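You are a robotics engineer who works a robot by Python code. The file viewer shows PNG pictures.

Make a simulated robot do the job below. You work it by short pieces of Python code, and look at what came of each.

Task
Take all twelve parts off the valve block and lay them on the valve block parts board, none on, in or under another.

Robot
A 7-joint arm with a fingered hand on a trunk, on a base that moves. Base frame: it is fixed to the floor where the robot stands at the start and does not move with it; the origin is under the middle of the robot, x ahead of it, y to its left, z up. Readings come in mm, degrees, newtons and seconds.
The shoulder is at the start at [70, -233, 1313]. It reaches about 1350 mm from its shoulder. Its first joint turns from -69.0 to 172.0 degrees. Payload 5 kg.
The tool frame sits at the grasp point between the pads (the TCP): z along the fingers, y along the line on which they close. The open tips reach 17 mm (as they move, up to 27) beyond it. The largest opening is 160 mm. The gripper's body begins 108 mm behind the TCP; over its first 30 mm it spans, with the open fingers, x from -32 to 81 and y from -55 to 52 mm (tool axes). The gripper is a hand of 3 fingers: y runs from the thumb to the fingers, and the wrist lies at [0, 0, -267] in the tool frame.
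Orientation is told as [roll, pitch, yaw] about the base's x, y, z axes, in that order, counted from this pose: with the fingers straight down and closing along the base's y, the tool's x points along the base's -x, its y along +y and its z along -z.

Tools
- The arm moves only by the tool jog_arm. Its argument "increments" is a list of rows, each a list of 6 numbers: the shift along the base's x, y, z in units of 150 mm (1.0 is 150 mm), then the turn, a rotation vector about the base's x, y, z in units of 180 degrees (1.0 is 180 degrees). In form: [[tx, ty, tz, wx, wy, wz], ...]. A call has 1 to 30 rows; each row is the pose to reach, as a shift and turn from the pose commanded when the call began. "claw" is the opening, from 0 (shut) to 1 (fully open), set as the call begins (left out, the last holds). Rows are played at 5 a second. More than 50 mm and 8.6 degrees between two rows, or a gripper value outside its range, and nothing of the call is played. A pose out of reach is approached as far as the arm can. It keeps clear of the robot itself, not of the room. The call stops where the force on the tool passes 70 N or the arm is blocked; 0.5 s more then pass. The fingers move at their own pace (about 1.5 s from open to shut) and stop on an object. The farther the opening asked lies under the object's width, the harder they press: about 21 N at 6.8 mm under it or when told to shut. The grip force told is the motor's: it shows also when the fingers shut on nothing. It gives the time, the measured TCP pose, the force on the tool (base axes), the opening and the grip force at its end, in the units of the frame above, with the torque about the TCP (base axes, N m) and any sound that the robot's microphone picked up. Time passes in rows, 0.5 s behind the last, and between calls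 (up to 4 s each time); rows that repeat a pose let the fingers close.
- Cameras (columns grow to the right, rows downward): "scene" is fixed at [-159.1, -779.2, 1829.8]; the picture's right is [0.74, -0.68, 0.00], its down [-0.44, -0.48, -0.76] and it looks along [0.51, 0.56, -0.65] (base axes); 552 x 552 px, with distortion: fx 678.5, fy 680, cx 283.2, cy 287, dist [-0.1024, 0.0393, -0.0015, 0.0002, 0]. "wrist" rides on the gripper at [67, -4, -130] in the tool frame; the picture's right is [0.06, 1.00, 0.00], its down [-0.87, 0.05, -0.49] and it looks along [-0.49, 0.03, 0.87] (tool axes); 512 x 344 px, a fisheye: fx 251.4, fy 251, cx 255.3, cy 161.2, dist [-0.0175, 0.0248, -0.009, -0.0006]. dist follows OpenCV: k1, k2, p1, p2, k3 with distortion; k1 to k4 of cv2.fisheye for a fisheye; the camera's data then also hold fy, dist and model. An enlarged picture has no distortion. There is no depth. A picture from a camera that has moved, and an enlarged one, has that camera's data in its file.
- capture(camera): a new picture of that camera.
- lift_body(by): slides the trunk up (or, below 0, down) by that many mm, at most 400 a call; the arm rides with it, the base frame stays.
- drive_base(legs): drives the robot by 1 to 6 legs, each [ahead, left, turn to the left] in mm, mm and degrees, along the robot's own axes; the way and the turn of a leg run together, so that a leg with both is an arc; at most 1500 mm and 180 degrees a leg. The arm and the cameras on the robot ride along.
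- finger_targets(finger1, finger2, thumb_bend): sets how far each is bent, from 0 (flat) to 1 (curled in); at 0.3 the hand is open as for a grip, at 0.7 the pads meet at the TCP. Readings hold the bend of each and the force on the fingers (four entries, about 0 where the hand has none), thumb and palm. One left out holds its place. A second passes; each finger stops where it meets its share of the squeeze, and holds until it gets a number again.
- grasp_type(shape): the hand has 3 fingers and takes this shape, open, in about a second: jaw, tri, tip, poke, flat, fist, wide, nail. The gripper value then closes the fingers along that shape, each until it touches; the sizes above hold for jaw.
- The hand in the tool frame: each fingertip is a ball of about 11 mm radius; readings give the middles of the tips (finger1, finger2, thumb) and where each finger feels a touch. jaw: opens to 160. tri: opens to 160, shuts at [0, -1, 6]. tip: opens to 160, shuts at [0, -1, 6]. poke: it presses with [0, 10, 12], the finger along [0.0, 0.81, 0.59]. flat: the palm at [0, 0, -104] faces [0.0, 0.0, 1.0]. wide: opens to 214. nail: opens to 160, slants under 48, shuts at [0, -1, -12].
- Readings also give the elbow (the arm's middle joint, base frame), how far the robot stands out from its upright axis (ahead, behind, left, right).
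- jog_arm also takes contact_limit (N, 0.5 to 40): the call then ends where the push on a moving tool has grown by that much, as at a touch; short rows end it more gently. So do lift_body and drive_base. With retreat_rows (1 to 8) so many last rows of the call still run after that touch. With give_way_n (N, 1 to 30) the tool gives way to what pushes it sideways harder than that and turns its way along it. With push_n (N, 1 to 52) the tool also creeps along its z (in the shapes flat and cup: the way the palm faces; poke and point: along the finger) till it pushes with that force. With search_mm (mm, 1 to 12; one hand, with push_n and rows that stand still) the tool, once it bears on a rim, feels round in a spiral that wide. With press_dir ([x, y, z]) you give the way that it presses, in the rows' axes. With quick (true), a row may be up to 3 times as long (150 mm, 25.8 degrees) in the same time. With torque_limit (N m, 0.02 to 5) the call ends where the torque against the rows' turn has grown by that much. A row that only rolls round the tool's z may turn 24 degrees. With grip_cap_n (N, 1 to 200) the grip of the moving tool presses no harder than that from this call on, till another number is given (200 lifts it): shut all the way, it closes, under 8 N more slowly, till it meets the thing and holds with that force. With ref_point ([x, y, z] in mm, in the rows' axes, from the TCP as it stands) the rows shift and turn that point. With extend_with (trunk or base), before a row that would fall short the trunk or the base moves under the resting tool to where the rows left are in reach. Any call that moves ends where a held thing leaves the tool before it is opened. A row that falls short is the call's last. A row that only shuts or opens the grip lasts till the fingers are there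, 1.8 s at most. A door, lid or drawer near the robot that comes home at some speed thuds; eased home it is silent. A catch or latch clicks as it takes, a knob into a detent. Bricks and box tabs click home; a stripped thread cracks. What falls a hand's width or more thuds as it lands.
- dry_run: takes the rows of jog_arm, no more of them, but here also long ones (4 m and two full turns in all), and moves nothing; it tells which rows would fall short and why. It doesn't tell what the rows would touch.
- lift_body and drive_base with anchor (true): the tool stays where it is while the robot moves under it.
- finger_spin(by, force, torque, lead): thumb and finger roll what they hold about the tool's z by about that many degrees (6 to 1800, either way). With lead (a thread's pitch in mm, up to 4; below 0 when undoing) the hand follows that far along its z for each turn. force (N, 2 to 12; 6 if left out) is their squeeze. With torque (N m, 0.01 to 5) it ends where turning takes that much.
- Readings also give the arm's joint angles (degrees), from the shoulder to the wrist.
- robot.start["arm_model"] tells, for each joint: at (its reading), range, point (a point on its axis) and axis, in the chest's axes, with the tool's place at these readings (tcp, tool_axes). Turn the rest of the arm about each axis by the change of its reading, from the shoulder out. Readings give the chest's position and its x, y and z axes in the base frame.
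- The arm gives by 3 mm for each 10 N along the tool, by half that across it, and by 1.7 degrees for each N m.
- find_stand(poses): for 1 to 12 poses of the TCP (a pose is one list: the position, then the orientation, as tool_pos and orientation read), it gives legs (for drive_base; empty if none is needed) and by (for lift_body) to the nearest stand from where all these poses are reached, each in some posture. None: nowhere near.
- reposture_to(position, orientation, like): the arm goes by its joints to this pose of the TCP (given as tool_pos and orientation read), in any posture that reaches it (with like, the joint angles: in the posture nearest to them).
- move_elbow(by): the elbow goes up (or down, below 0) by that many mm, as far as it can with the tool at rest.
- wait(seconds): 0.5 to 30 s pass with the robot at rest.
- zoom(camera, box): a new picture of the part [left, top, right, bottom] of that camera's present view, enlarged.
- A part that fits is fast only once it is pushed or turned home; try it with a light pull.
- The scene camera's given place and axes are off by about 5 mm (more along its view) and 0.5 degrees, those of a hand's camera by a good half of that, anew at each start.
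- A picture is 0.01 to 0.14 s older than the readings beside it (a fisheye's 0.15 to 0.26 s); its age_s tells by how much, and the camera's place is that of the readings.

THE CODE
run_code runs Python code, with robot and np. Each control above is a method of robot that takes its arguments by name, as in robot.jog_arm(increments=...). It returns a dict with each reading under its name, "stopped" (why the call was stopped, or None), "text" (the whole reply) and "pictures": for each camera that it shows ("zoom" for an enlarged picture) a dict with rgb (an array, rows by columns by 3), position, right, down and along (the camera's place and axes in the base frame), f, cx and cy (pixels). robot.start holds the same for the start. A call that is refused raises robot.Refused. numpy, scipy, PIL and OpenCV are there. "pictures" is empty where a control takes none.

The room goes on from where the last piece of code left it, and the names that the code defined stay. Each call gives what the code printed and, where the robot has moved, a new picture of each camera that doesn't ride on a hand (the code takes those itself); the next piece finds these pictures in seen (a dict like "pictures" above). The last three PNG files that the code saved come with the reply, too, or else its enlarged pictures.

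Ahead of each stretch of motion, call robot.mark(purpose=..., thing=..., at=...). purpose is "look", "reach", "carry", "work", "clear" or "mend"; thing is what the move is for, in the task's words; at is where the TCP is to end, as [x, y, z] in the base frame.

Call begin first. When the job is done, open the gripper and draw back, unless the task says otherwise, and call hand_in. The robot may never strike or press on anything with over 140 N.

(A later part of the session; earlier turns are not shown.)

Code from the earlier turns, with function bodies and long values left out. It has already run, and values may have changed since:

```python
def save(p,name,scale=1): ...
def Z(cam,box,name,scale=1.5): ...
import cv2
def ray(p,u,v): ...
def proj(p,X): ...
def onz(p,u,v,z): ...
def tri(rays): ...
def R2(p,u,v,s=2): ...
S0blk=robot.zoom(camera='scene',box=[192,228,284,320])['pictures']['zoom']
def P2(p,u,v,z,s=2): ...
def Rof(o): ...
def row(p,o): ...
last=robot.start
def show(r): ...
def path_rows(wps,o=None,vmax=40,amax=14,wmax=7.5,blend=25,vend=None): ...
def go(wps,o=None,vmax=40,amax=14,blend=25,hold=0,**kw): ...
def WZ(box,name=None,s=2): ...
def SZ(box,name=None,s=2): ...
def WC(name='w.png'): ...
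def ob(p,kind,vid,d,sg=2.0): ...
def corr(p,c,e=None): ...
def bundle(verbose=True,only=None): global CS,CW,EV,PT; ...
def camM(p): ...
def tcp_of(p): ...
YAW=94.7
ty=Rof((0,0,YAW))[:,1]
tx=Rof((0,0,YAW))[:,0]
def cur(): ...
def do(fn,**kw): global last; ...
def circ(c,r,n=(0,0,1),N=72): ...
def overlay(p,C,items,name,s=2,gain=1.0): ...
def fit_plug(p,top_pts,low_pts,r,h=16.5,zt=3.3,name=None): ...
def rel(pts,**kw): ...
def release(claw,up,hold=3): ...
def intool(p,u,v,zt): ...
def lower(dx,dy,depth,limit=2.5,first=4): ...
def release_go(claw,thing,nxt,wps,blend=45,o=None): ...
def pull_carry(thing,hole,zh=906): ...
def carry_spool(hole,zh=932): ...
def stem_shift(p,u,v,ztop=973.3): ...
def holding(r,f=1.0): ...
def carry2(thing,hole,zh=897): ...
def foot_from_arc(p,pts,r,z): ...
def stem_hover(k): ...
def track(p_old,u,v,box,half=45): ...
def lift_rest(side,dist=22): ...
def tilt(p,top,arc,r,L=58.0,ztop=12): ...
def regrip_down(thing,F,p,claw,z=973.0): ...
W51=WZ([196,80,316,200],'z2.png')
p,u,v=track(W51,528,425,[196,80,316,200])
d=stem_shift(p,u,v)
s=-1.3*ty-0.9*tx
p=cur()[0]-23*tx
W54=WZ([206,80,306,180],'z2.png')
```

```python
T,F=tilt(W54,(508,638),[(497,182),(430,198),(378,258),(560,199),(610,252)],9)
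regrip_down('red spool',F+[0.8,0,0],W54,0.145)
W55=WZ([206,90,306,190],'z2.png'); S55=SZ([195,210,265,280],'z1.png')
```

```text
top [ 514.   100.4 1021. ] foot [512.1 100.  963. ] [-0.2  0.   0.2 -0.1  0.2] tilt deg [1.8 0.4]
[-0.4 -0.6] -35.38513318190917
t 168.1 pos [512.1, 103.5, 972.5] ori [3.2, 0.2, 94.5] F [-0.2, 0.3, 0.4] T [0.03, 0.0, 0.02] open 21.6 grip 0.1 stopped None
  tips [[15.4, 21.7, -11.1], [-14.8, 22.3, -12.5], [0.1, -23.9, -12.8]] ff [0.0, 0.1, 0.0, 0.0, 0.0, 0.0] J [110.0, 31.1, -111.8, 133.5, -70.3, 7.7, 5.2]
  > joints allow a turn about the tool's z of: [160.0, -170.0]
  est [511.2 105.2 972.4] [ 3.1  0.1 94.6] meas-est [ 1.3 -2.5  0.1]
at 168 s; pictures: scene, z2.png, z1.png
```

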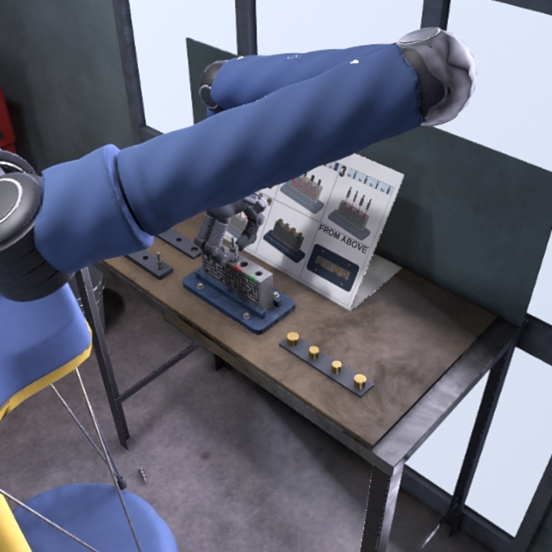

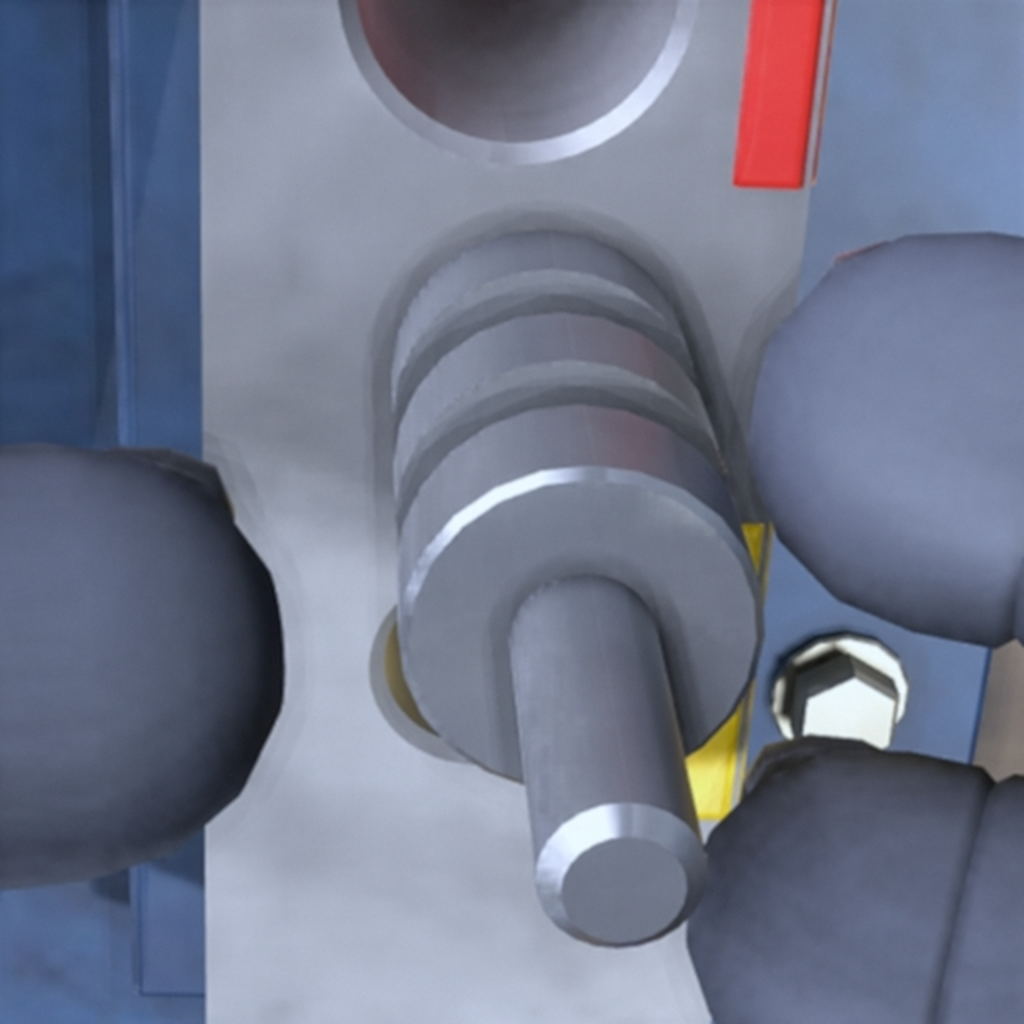

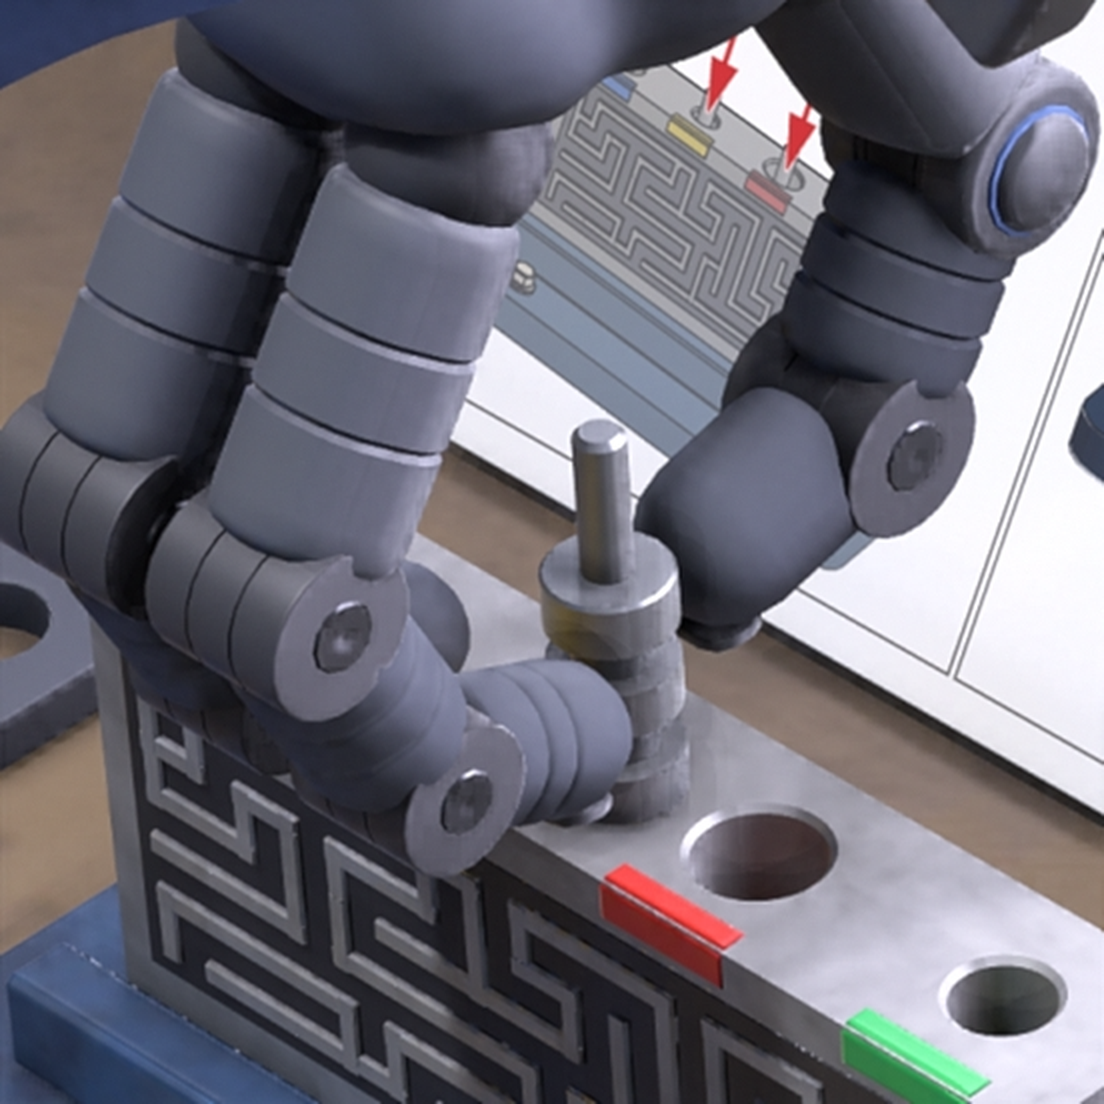

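```python
s=2.5*ty+0.6*tx
rel([s,s])
r=do(robot.jog_arm,increments=[[0]*6]*3,claw=0.0,grip_cap_n=7.5)
W56=WZ([206,90,306,190],'z3.png')
if holding(r,3): carry2('red spool','F3')
W57=WZ([206,90,306,190]); print(tcp_of(W57))
overlay(W57,CW,[(circ(PT['F3'],10),'red')],'z2.png',gain=1.3)
S57=SZ([88,200,158,270]); overlay(S57,CS,[(circ(PT['F3'],10),'red')],'z1.png',gain=1.5)
```

```text
t 168.6 pos [510.1, 106.3, 972.7] ori [3.2, 0.2, 94.5] F [1.2, 0.7, 0.0] T [0.0, -0.02, -0.03] open 21.6 grip 0.1 stopped None
  tips [[15.4, 21.7, -11.1], [-14.8, 22.3, -12.5], [0.1, -23.9, -12.8]] ff [0.1, 0.0, 0.0, 0.1, 0.0, 0.0] J [110.0, 31.1, -111.8, 133.9, -70.3, 7.5, 5.6]
  > joints allow a turn about the tool's z of: [160.0, -170.0]
  est [509.2 105.  972.5] [ 3.1  0.2 94.5] meas-est [1.3 1.9 0.3]
t 170.1 pos [510.3, 106.3, 972.5] ori [3.2, 0.2, 94.5] F [0.2, -0.9, -0.4] T [0.03, 0.02, 0.02] open 7.6 grip 7.6 stopped None
  tips [[14.8, 16.6, -12.4], [-15.4, 8.4, -13.0], [0.7, -17.2, -14.3]] ff [4.0, 0.0, 0.1, 0.0, 4.1, 0.0] J [109.9, 31.1, -111.8, 133.9, -70.3, 7.5, 5.5]
  > mean force: [-0.09, 0.15, 0.25]
  > touch: [[10.6, 9.4, -13.5], -, [4.6, -7.5, -9.8]]
  > joints allow a turn about the tool's z of: [160.0, -170.0]
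  est [509.5 105.4 972.5] [ 3.1  0.2 94.5] meas-est [ 1.1  1.3 -0. ]
t 171.3 pos [510.6, 106.0, 996.2] ori [3.2, 0.2, 94.5] F [-0.9, 0.3, -0.4] T [0.03, 0.01, 0.0] open 6.5 grip 6.9 stopped None
  tips [[14.8, 16.6, -12.4], [-14.4, 6.0, -14.3], [-0.5, -16.3, -14.1]] ff [4.6, 0.0, 0.0, 0.0, 4.6, 0.0] J [112.0, 31.3, -111.0, 134.3, -70.5, 9.9, 6.0]
  > touch: [[11.3, 8.8, -11.9], -, [3.2, -7.5, -10.6]]
  > joints allow a turn about the tool's z of: [160.0, -170.0]
  est [509.8 105.6 994.3] [ 3.2  0.2 94.5] meas-est [1.1 0.6 2.7]
t 174.9 pos [423.2, 449.8, 898.1] ori [2.9, 0.1, 95.1] F [-0.2, -0.2, -1.1] T [-0.07, 0.01, 0.0] open 5.5 grip 7.5 stopped None
  tips [[14.8, 16.6, -12.4], [-14.4, 6.0, -14.3], [0.5, -15.6, -12.8]] ff [5.8, 0.0, 0.0, 0.0, 5.8, 0.0] J [101.5, -9.0, -107.2, 114.4, -67.0, 5.1, 27.0]
  > touch: [[9.5, 9.0, -9.9], -, [3.3, -7.4, -12.0]]
  > joints allow a turn about the tool's z of: [140.0, -200.0]
  est [424.1 449.5 897.3] [ 3.   0.  94.8] meas-est [-1.4  0.4  1.1]
(array([425.2, 451. , 898. ]), array([ 2.8,  0.2, 94.9]))
at 175 s; pictures: scene, z3.png, z2.png, z1.png
```

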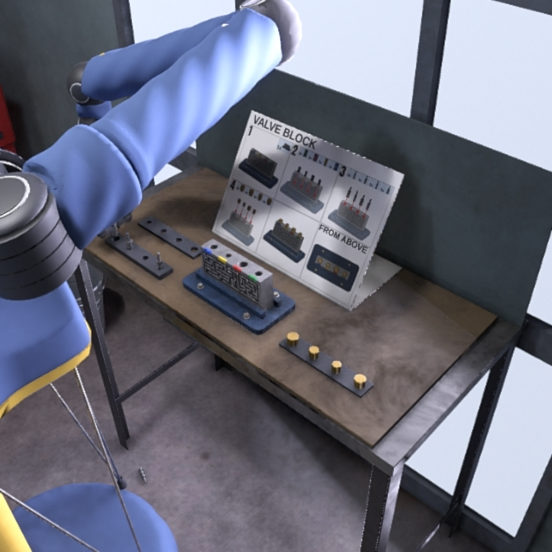

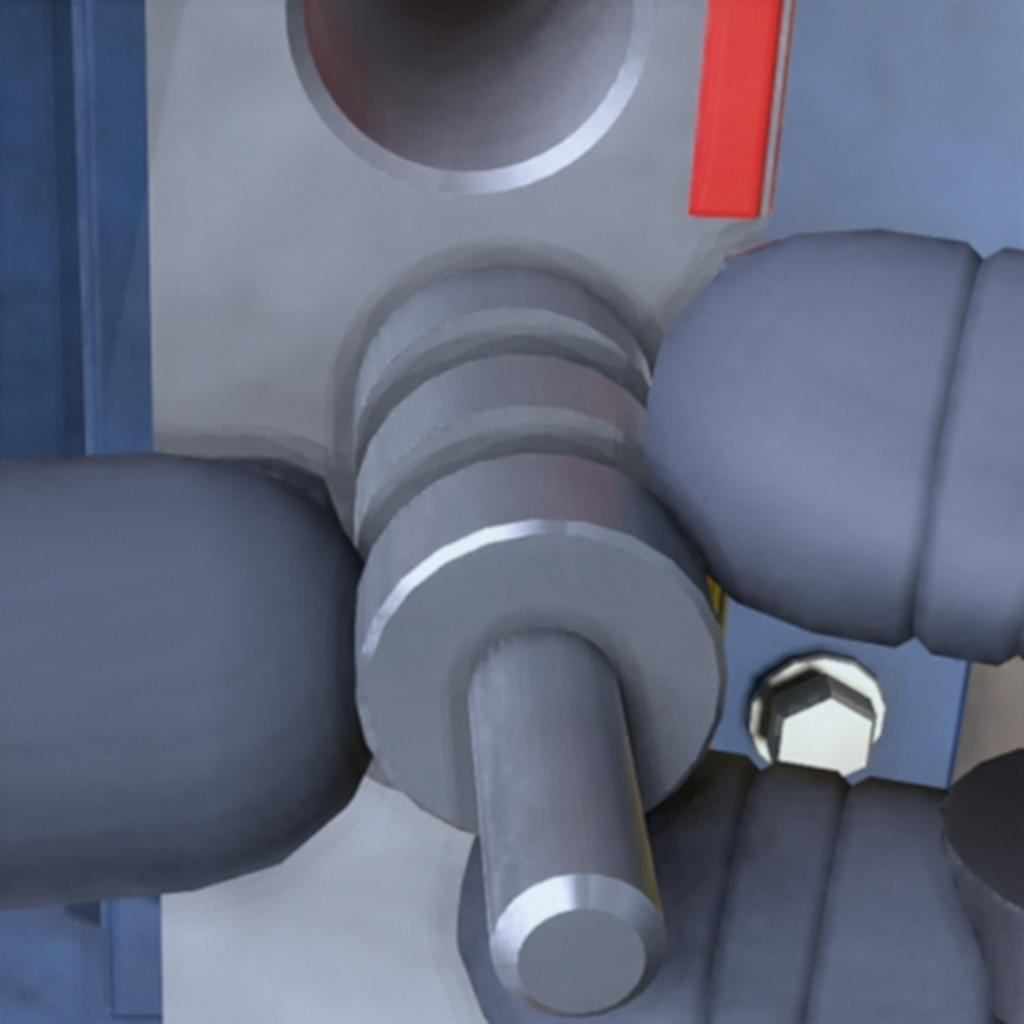

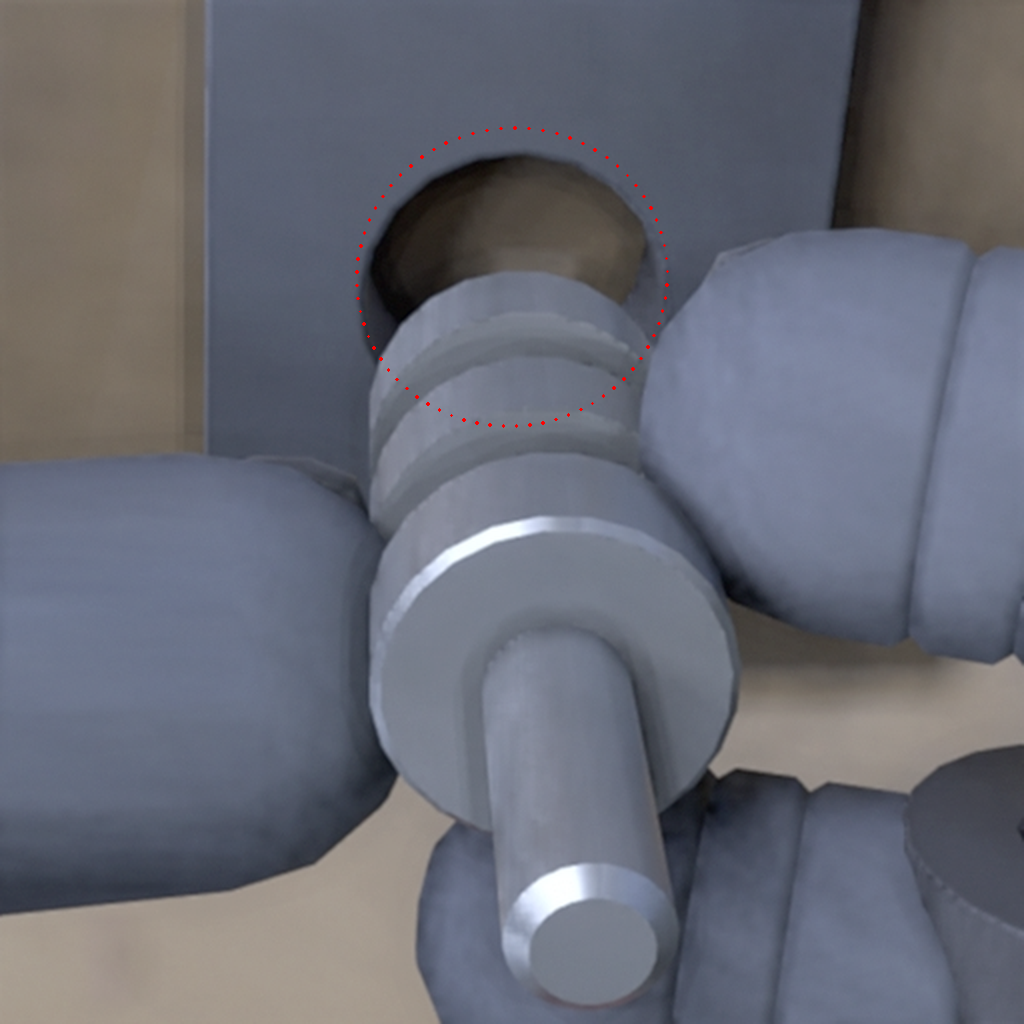

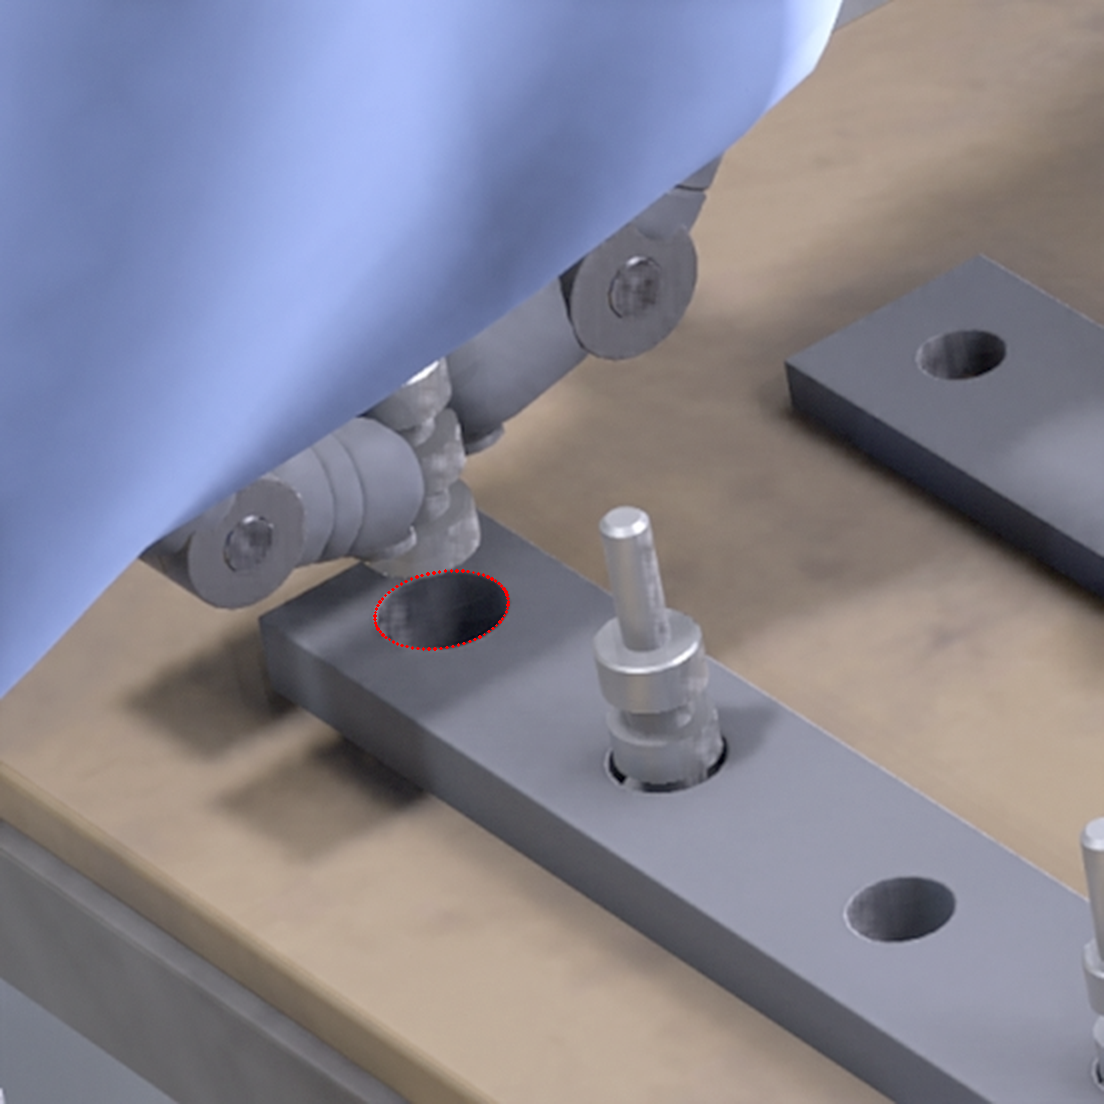

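```python
p,u,v=track(W57,515,165,[206,90,306,190],half=60); du,dv=u-515,v-165
tp,to=tcp_of(p); zoff=0.5*(tp[2]-last['tool_pos'][2])
F,res=foot_from_arc(p,[(520,271),(450,289),(397,331),(370,405),(590,288),(640,331)],9,tp[2]-11.5)
H,res2=foot_from_arc(p,[(a+du,b+dv) for a,b in [(515,152),(440,172),(380,230),(358,300),(590,171),(647,225),(667,290)]],10,877+zoff)
d=H-F; print(F,res,H,res2,d)
if np.hypot(*d[:2])<4: lower(d[0],d[1]*.85,21,limit=2.5,first=3)
W58=WZ([206,90,306,190],'z2.png'); S58=SZ([88,200,158,270],'z1.png')
```

```text
moved px 0 0 1.0
[424.3 447.1 886.5] [-0.  -0.1  0.   0.1  0.   0.1] [424.5 443.7 876.9] [ 0.1 -0.  -0.1  0.   0.  -0.  -0. ] [ 0.2 -3.4 -9.5]
t 177.1 pos [424.2, 446.7, 875.8] ori [2.9, 0.1, 95.1] F [0.6, 0.1, 0.2] T [0.02, 0.0, -0.01] open 5.5 grip 7.6 stopped stopped in row 7: the force on the tool changed by as much as was asked; the commanded pose now lies on the row's line, as far along as the tool got
  tips [[14.8, 16.6, -12.4], [-14.4, 6.0, -14.3], [0.5, -15.6, -12.8]] ff [5.9, 0.0, 0.0, 0.0, 6.7, 0.0] J [99.9, -9.1, -108.8, 114.1, -66.4, 3.2, 26.5]
  > touch: [[9.9, 8.8, -10.8], -, [3.2, -8.3, -10.3]]
  > joints allow a turn about the tool's z of: [150.0, -200.0]
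  > stopped in row 7: the force on the tool changed by as much as was asked; the commanded pose now lies on the row's line, as far along as the tool got
  est [424.2 446.7 875.8] [ 2.9  0.1 95.1] meas-est [-0.2  0.1  1. ]
at 177 s; pictures: scene, z2.png, z1.png
```

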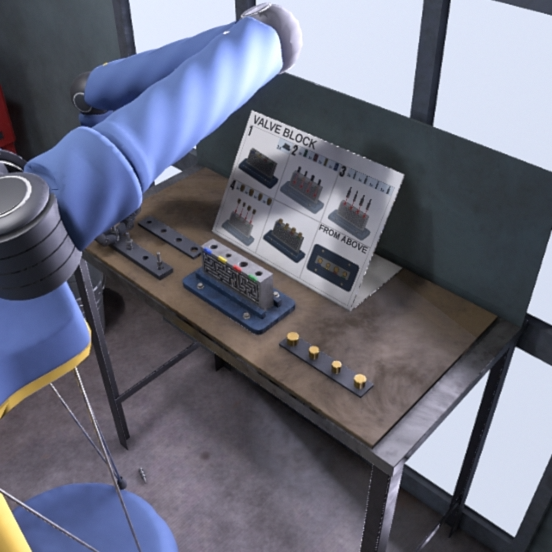

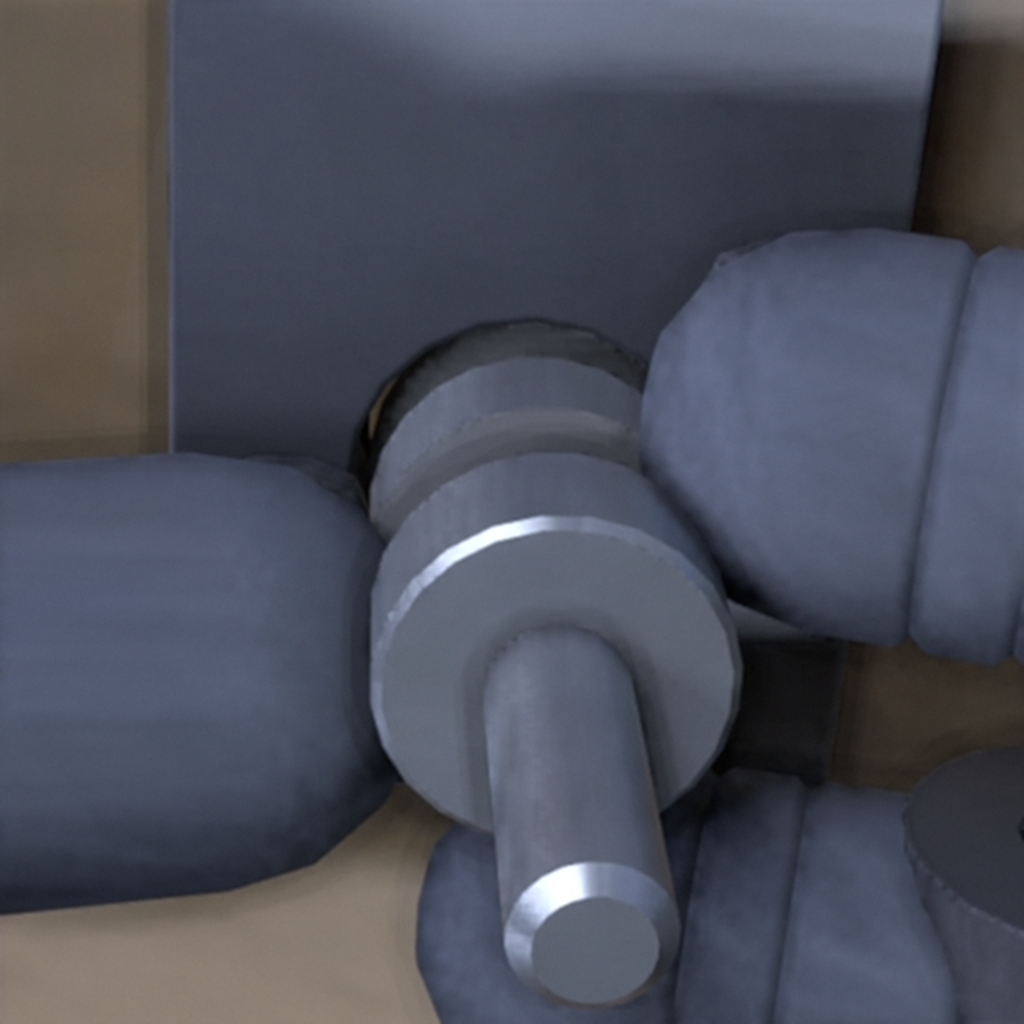

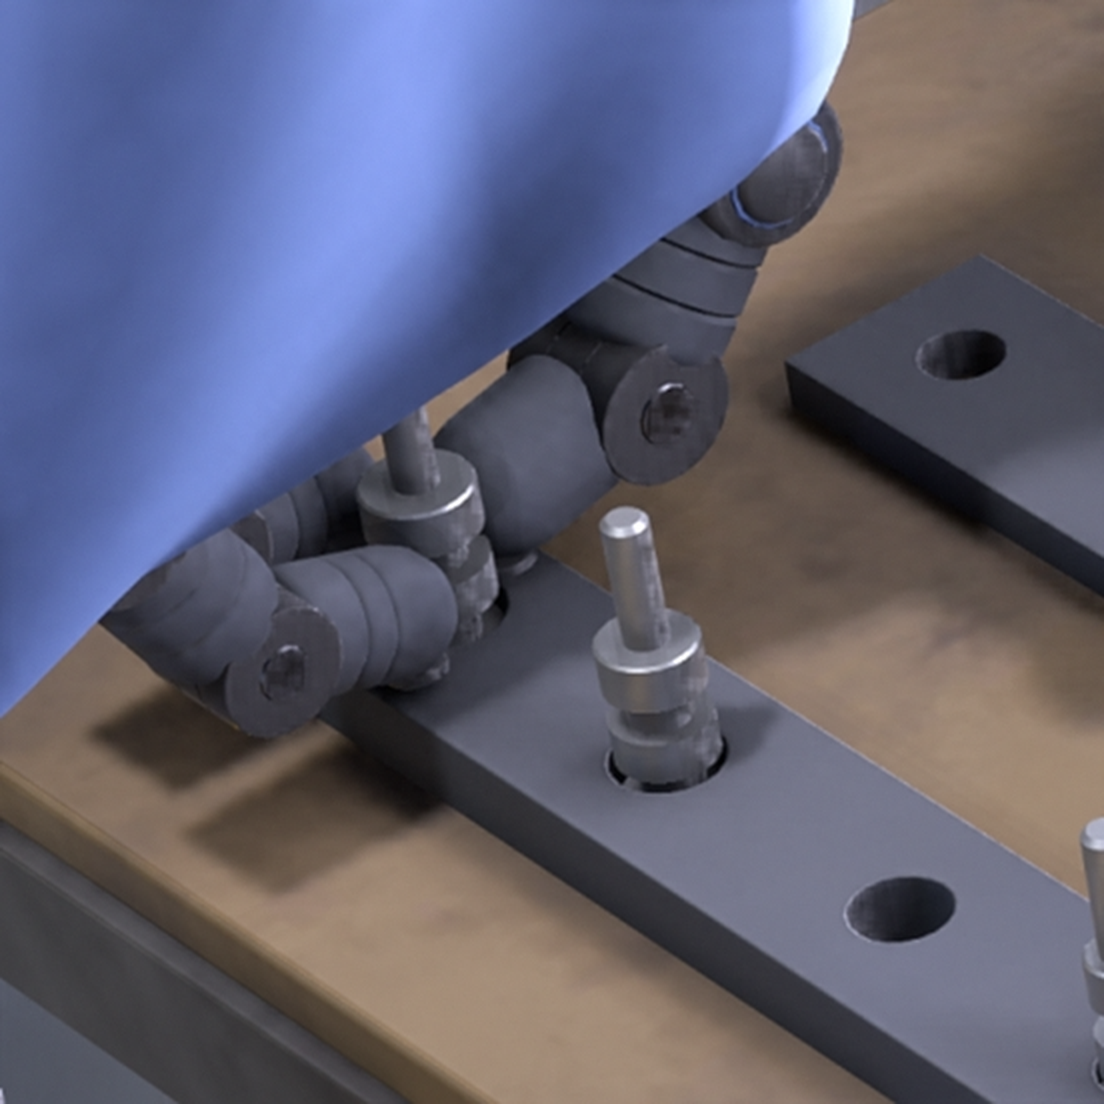

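```python
robot.mark(purpose='clear',thing='red spool',at=[424,447,932])
do(robot.jog_arm,increments=[[0,0,z/150,0,0,0] for z in (0.5,0.8,1.0,6,20,38,56)],claw=0.17)
G=np.array([509.3,160,1005.])
robot.mark(purpose='reach',thing='valve block',at=[509.3,160,935])
go([(440,420,1000),G+[0,40,12],G],o=(0,0,YAW),claw=0.40,blend=50)
W59=WZ([206,0,306,100]); overlay(W59,CW,[],'z2.png',gain=1.8)
W59b=WZ([166,0,346,180],'z1.png')
```

```text
t 179.8 pos [423.0, 446.0, 931.3] ori [2.9, 0.0, 95.1] F [0.2, -0.1, 0.7] T [0.0, -0.03, 0.03] open 27.7 grip 0.2 stopped None
  tips [[14.8, 24.1, -12.6], [-14.9, 24.2, -11.6], [-0.1, -24.2, -13.9]] ff [0.0, 0.0, 0.0, 0.1, 0.0, 0.1] J [103.4, -7.8, -104.3, 116.0, -68.6, 7.3, 27.9]
  > joints allow a turn about the tool's z of: [140.0, -210.0]
  est [423.8 446.5 931.6] [ 2.9  0.1 95.1] meas-est [-1.2 -0.7 -0.5]
t 182.5 pos [511.1, 162.0, 1001.3] ori [0.2, -0.3, 94.5] F [0.7, -0.1, 0.2] T [0.03, -0.01, 0.01] open 63.4 grip 0.1 stopped None
  tips [[15.1, 41.9, 0.5], [-15.4, 43.4, 0.3], [-0.5, -44.0, -0.9]] ff [0.0, 0.1, 0.0, 0.0, 0.1, 0.1] J [111.1, 25.4, -107.3, 133.4, -71.3, 8.3, 11.7]
  > joints allow a turn about the tool's z of: [160.0, -180.0]
  est [ 511.1  162.  1001.3] [ 0.2 -0.3 94.5] meas-est [ 1.8  2.  -3.7]
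at 182 s; pictures: scene, z2.png, z1.png
```

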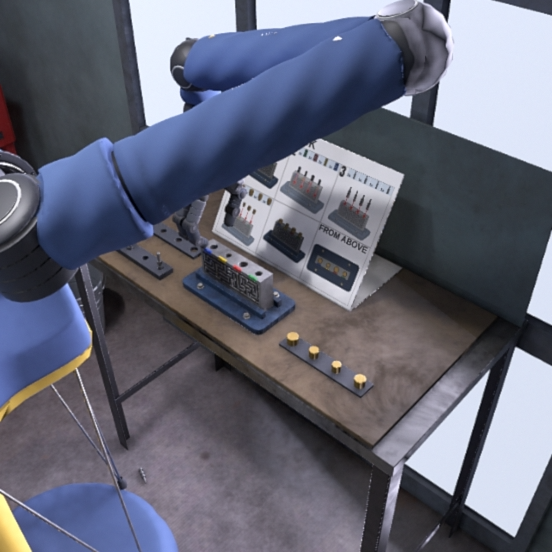

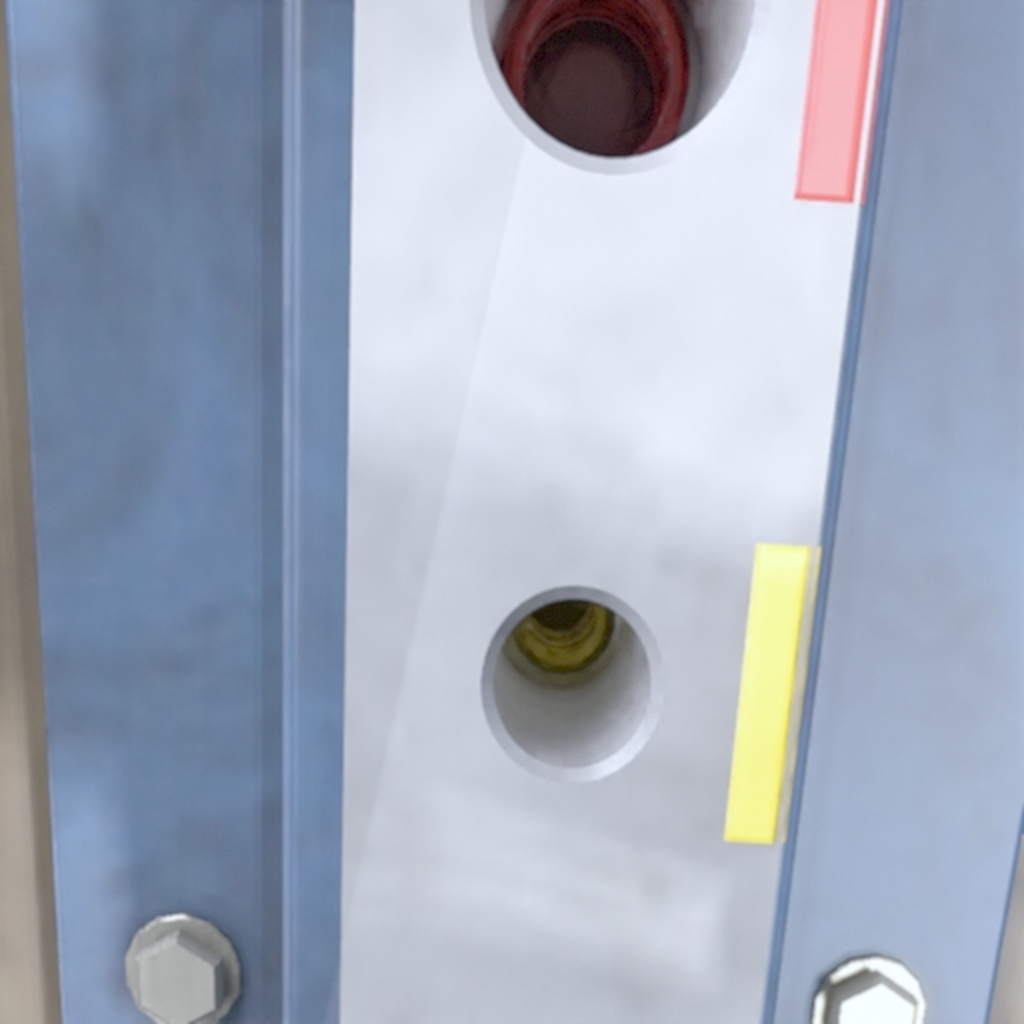

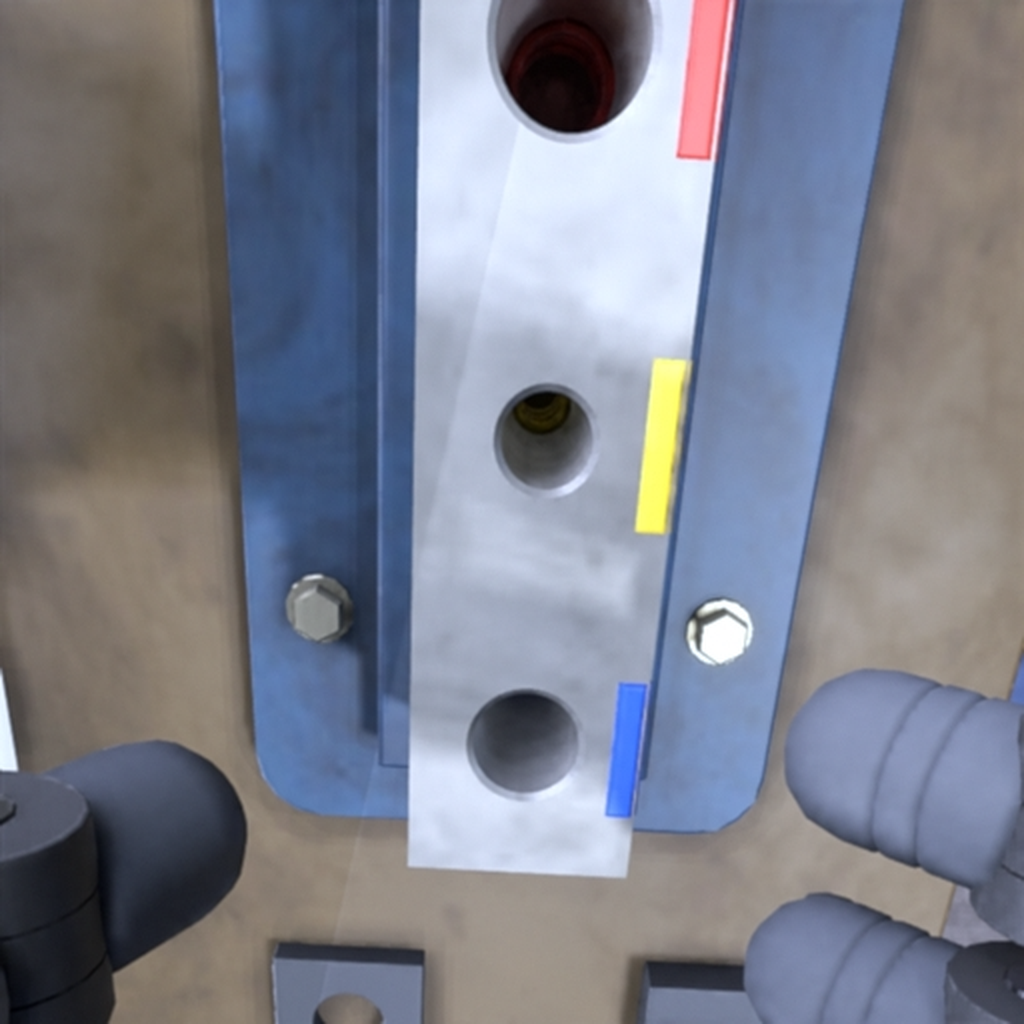

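```python
Sa=SZ([192,228,284,320])
def shift(a,b,box):
    x0,y0,x1,y1=box; A=cv2.cvtColor(a['rgb'],cv2.COLOR_RGB2GRAY)[y0:y1,x0:x1].astype(np.float32); B=cv2.cvtColor(b['rgb'],cv2.COLOR_RGB2GRAY)[y0:y1,x0:x1].astype(np.float32)
    return cv2.phaseCorrelate(A,B,cv2.createHanningWindow(A.shape[::-1],cv2.CV_32F))
print('since start: block',shift(S0blk,Sa,(250,280,420,470)),'plate',shift(S0blk,Sa,(280,480,460,550)))
go([(508.6,160,928)],o=(0,0,YAW),vmax=25,amax=8)
r=do(robot.jog_arm,increments=[[0]*6]*4,claw=0.0,grip_cap_n=200)
W60=WC()
```

```text
since start: block ((-0.08273498055201856, 0.013733381945428391), 0.9050809175879867) plate ((0.06975214284838671, 0.02605166515738233), 0.9005680207852964)
t 184.0 pos [508.7, 157.5, 931.5] ori [0.0, 0.2, 94.6] F [0.2, 1.1, 0.1] T [-0.01, -0.01, 0.03] open 63.4 grip 0.0 stopped None
  tips [[15.1, 41.9, 0.5], [-15.4, 43.4, 0.3], [-0.5, -44.0, -0.9]] ff [0.0, 0.1, 0.0, 0.1, 0.0, 0.1] J [105.0, 24.2, -111.4, 132.5, -70.1, -0.1, 10.9]
  > joints allow a turn about the tool's z of: [160.0, -180.0]
  est [508.7 157.5 931.5] [ 0.   0.2 94.6] meas-est [ 0.1 -2.5  3.5]
t 186.6 pos [507.1, 158.2, 931.0] ori [0.0, 0.1, 94.6] F [-3.2, -0.4, -0.2] T [-0.04, -0.01, -0.02] open 28.9 grip 21.5 stopped None
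  tips [[14.8, 23.5, -12.3], [-15.8, 24.0, -12.4], [0.7, -27.7, -13.0]] ff [10.4, 10.2, 0.0, 0.0, 17.3, 0.0] J [105.0, 24.3, -111.4, 132.6, -70.1, -0.1, 10.9]
  > mean force: [-1.22, -0.15, -0.03]
  > touch: [[14.8, 16.2, -12.8], [-15.1, 16.8, -12.4], [1.0, -20.5, -12.4]]
  > joints allow a turn about the tool's z of: [160.0, -180.0]
  est [508.7 157.5 931.5] [-0.   0.2 94.6] meas-est [-1.6  0.7 -0.5]
at 187 s; pictures: scene, w.png
```

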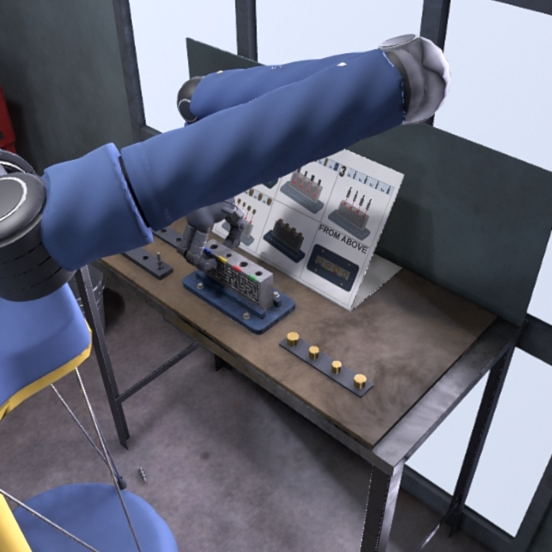

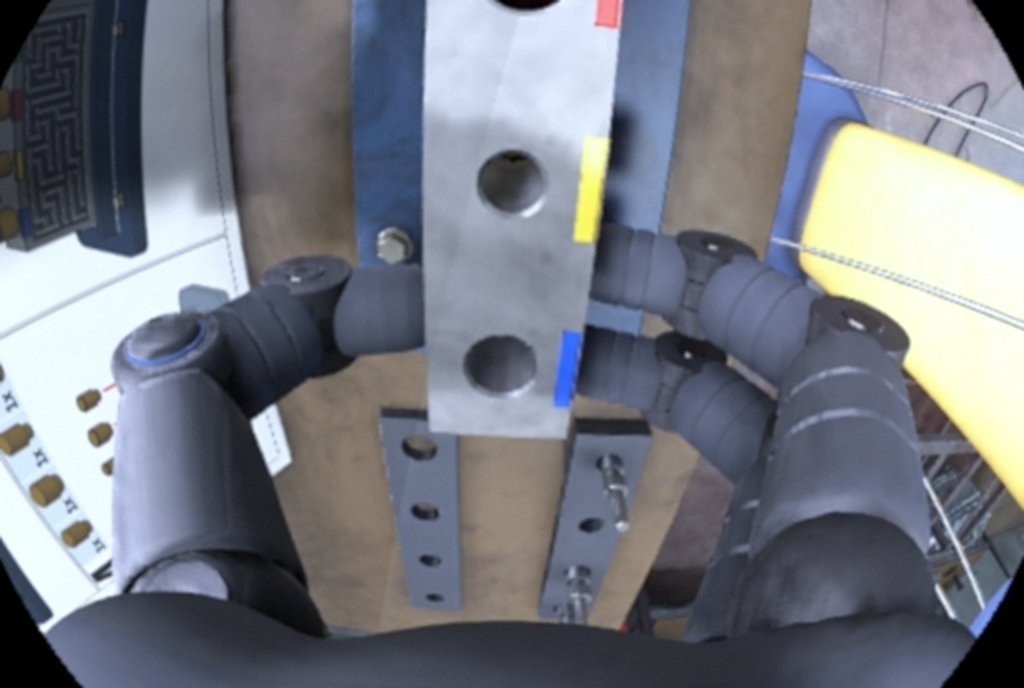

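```python
robot.mark(purpose='work',thing='valve block',at=[508,158,943])
r=rel([(0,0,z) for z in (1.5,3,4.5,6,7.5,9,10.5,12)],contact_limit=28)
Sb=SZ([192,228,284,320],'z1.png')
print('block',shift(Sa,Sb,(250,280,420,470)),'plate',shift(Sa,Sb,(280,480,460,550)),'plate near end',shift(Sa,Sb,(10,320,130,420)))
W61=WC()
```

```text
t 188.7 pos [507.1, 158.1, 938.8] ori [0.1, 0.2, 94.6] F [-2.2, -1.5, -11.9] T [0.02, -0.05, -0.01] open 26.7 grip 21.0 stopped None
  tips [[14.7, 24.0, -11.4], [-14.7, 24.9, -10.5], [-0.2, -28.3, -11.8]] ff [9.2, 9.0, 0.0, 0.0, 15.0, 0.0] J [105.5, 24.4, -110.9, 132.9, -70.4, 0.7, 11.2]
  > touch: [[15.3, 17.0, -10.8], [-14.9, 15.5, -10.4], [0.3, -19.9, -11.9]]
  > joints allow a turn about the tool's z of: [160.0, -180.0]
  est [507.1 158.1 938.8] [ 0.1  0.2 94.6] meas-est [-1.6  0.6 -4.7]
block ((0.0002902595756637538, -0.05589306364961999), 0.9347484234306548) plate ((-0.021709848878401772, -0.014521150418296713), 0.9351780226201187) plate near end ((-0.0331051513862235, 0.09584623745273291), 0.852735463142395)
at 189 s; pictures: scene, z1.png, w.png
```

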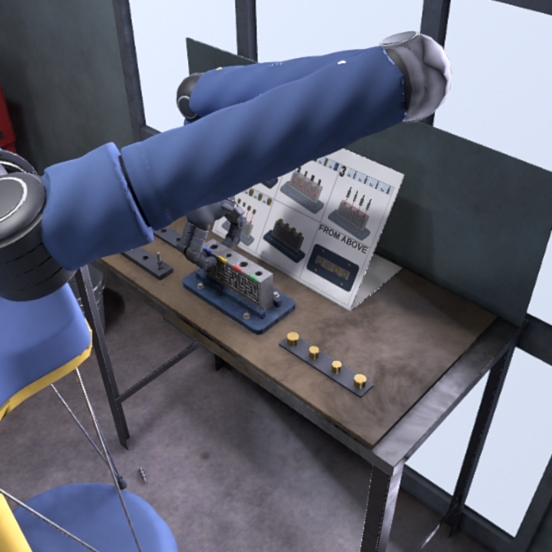

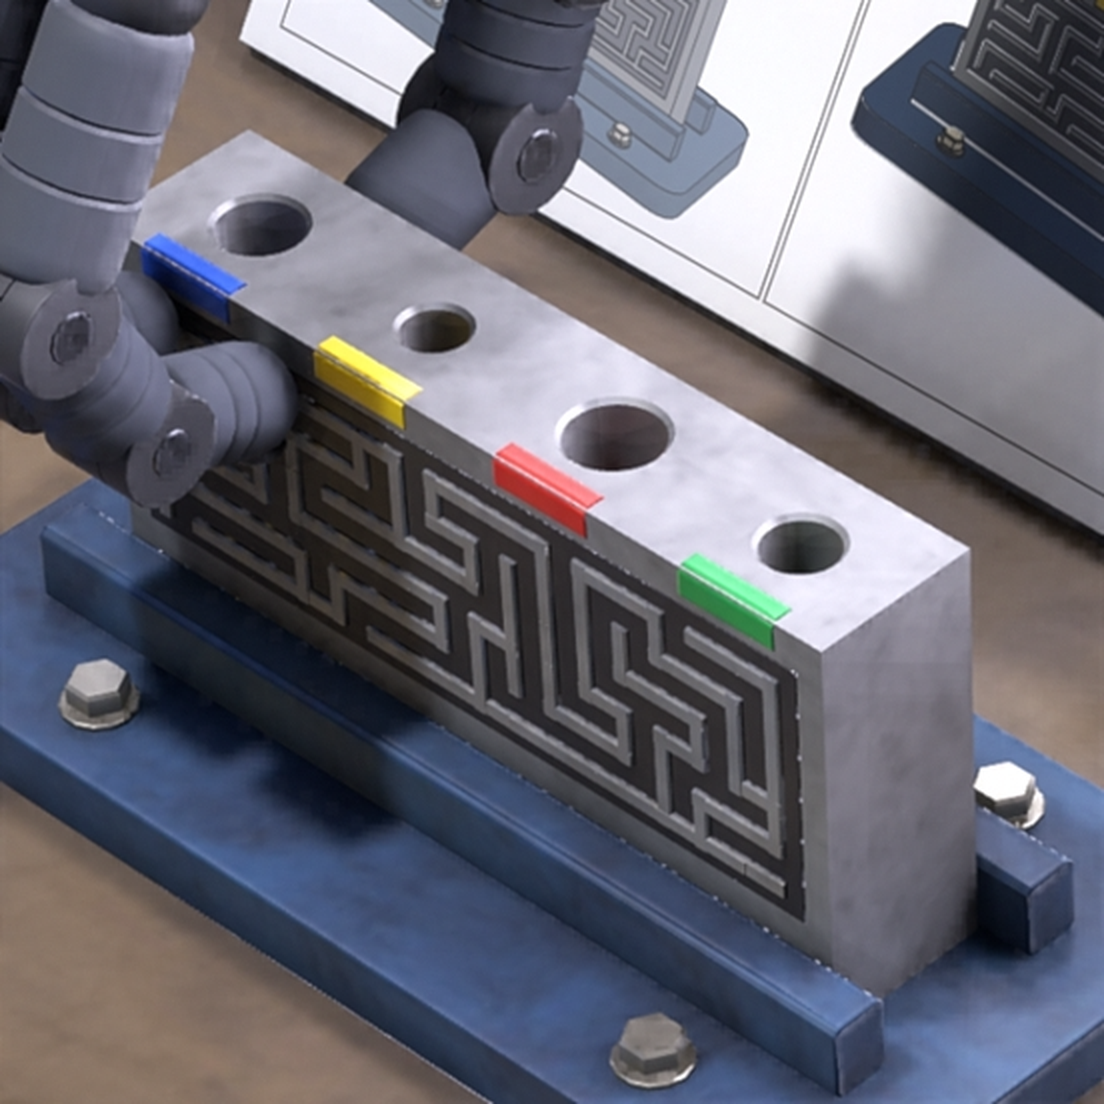

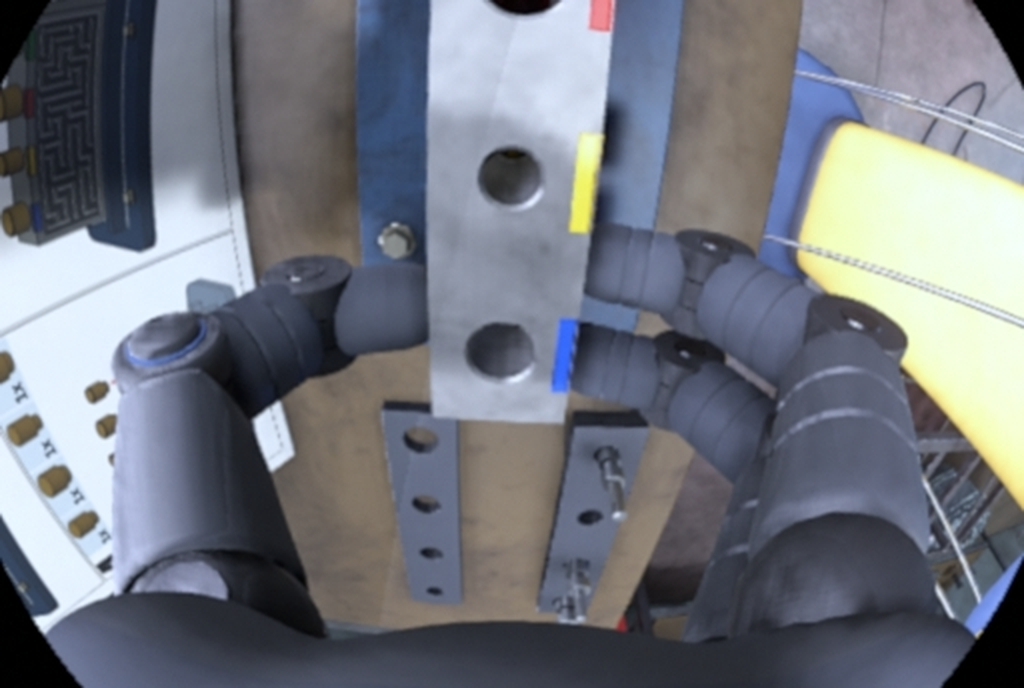

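```python
r=rel([(0,0,-4)]+[tuple(-ty*s+[0,0,-4.5]) for s in (1.5,3,4.5,6,7.5,9)],contact_limit=30)
Sb=SZ([192,228,284,320],'z1.png')
print('block',shift(Sa,Sb,(250,280,420,470)),'plate',shift(Sa,Sb,(280,480,460,550)),'plate near end',shift(Sa,Sb,(10,320,130,420)),'top',shift(Sa,Sb,(170,130,330,260)))
```

```text
t 190.4 pos [513.5, 158.3, 938.6] ori [-0.2, 0.0, 94.3] F [-9.3, 0.5, -3.2] T [0.01, -0.02, -0.2] open 28.0 grip 20.6 stopped None
  tips [[14.4, 25.1, -10.4], [-14.3, 25.0, -11.0], [0.5, -27.5, -13.2]] ff [14.4, 10.6, 0.1, 0.0, 14.6, 0.0] J [105.9, 24.4, -111.4, 131.8, -69.9, 1.1, 10.3]
  > touch: [[15.1, 17.8, -10.7], [-14.5, 17.1, -10.8], [0.3, -18.2, -12.9]]
  > joints allow a turn about the tool's z of: [160.0, -180.0]
  est [513.5 158.3 938.6] [-0.2  0.  94.3] meas-est [-2.6 -0.5  4.3]
block ((2.6535357461402924, -4.132557774973009), 0.86300881129724) plate ((-0.8044463560448776, -4.5607257849176435), 0.7436960873780427) plate near end ((10.32647245833381, -10.482016955584562), 0.6983600238958995) top ((6.986379907070457, -4.328192169188355), 0.5213624426170632)
at 190 s; pictures: scene, z1.png
```

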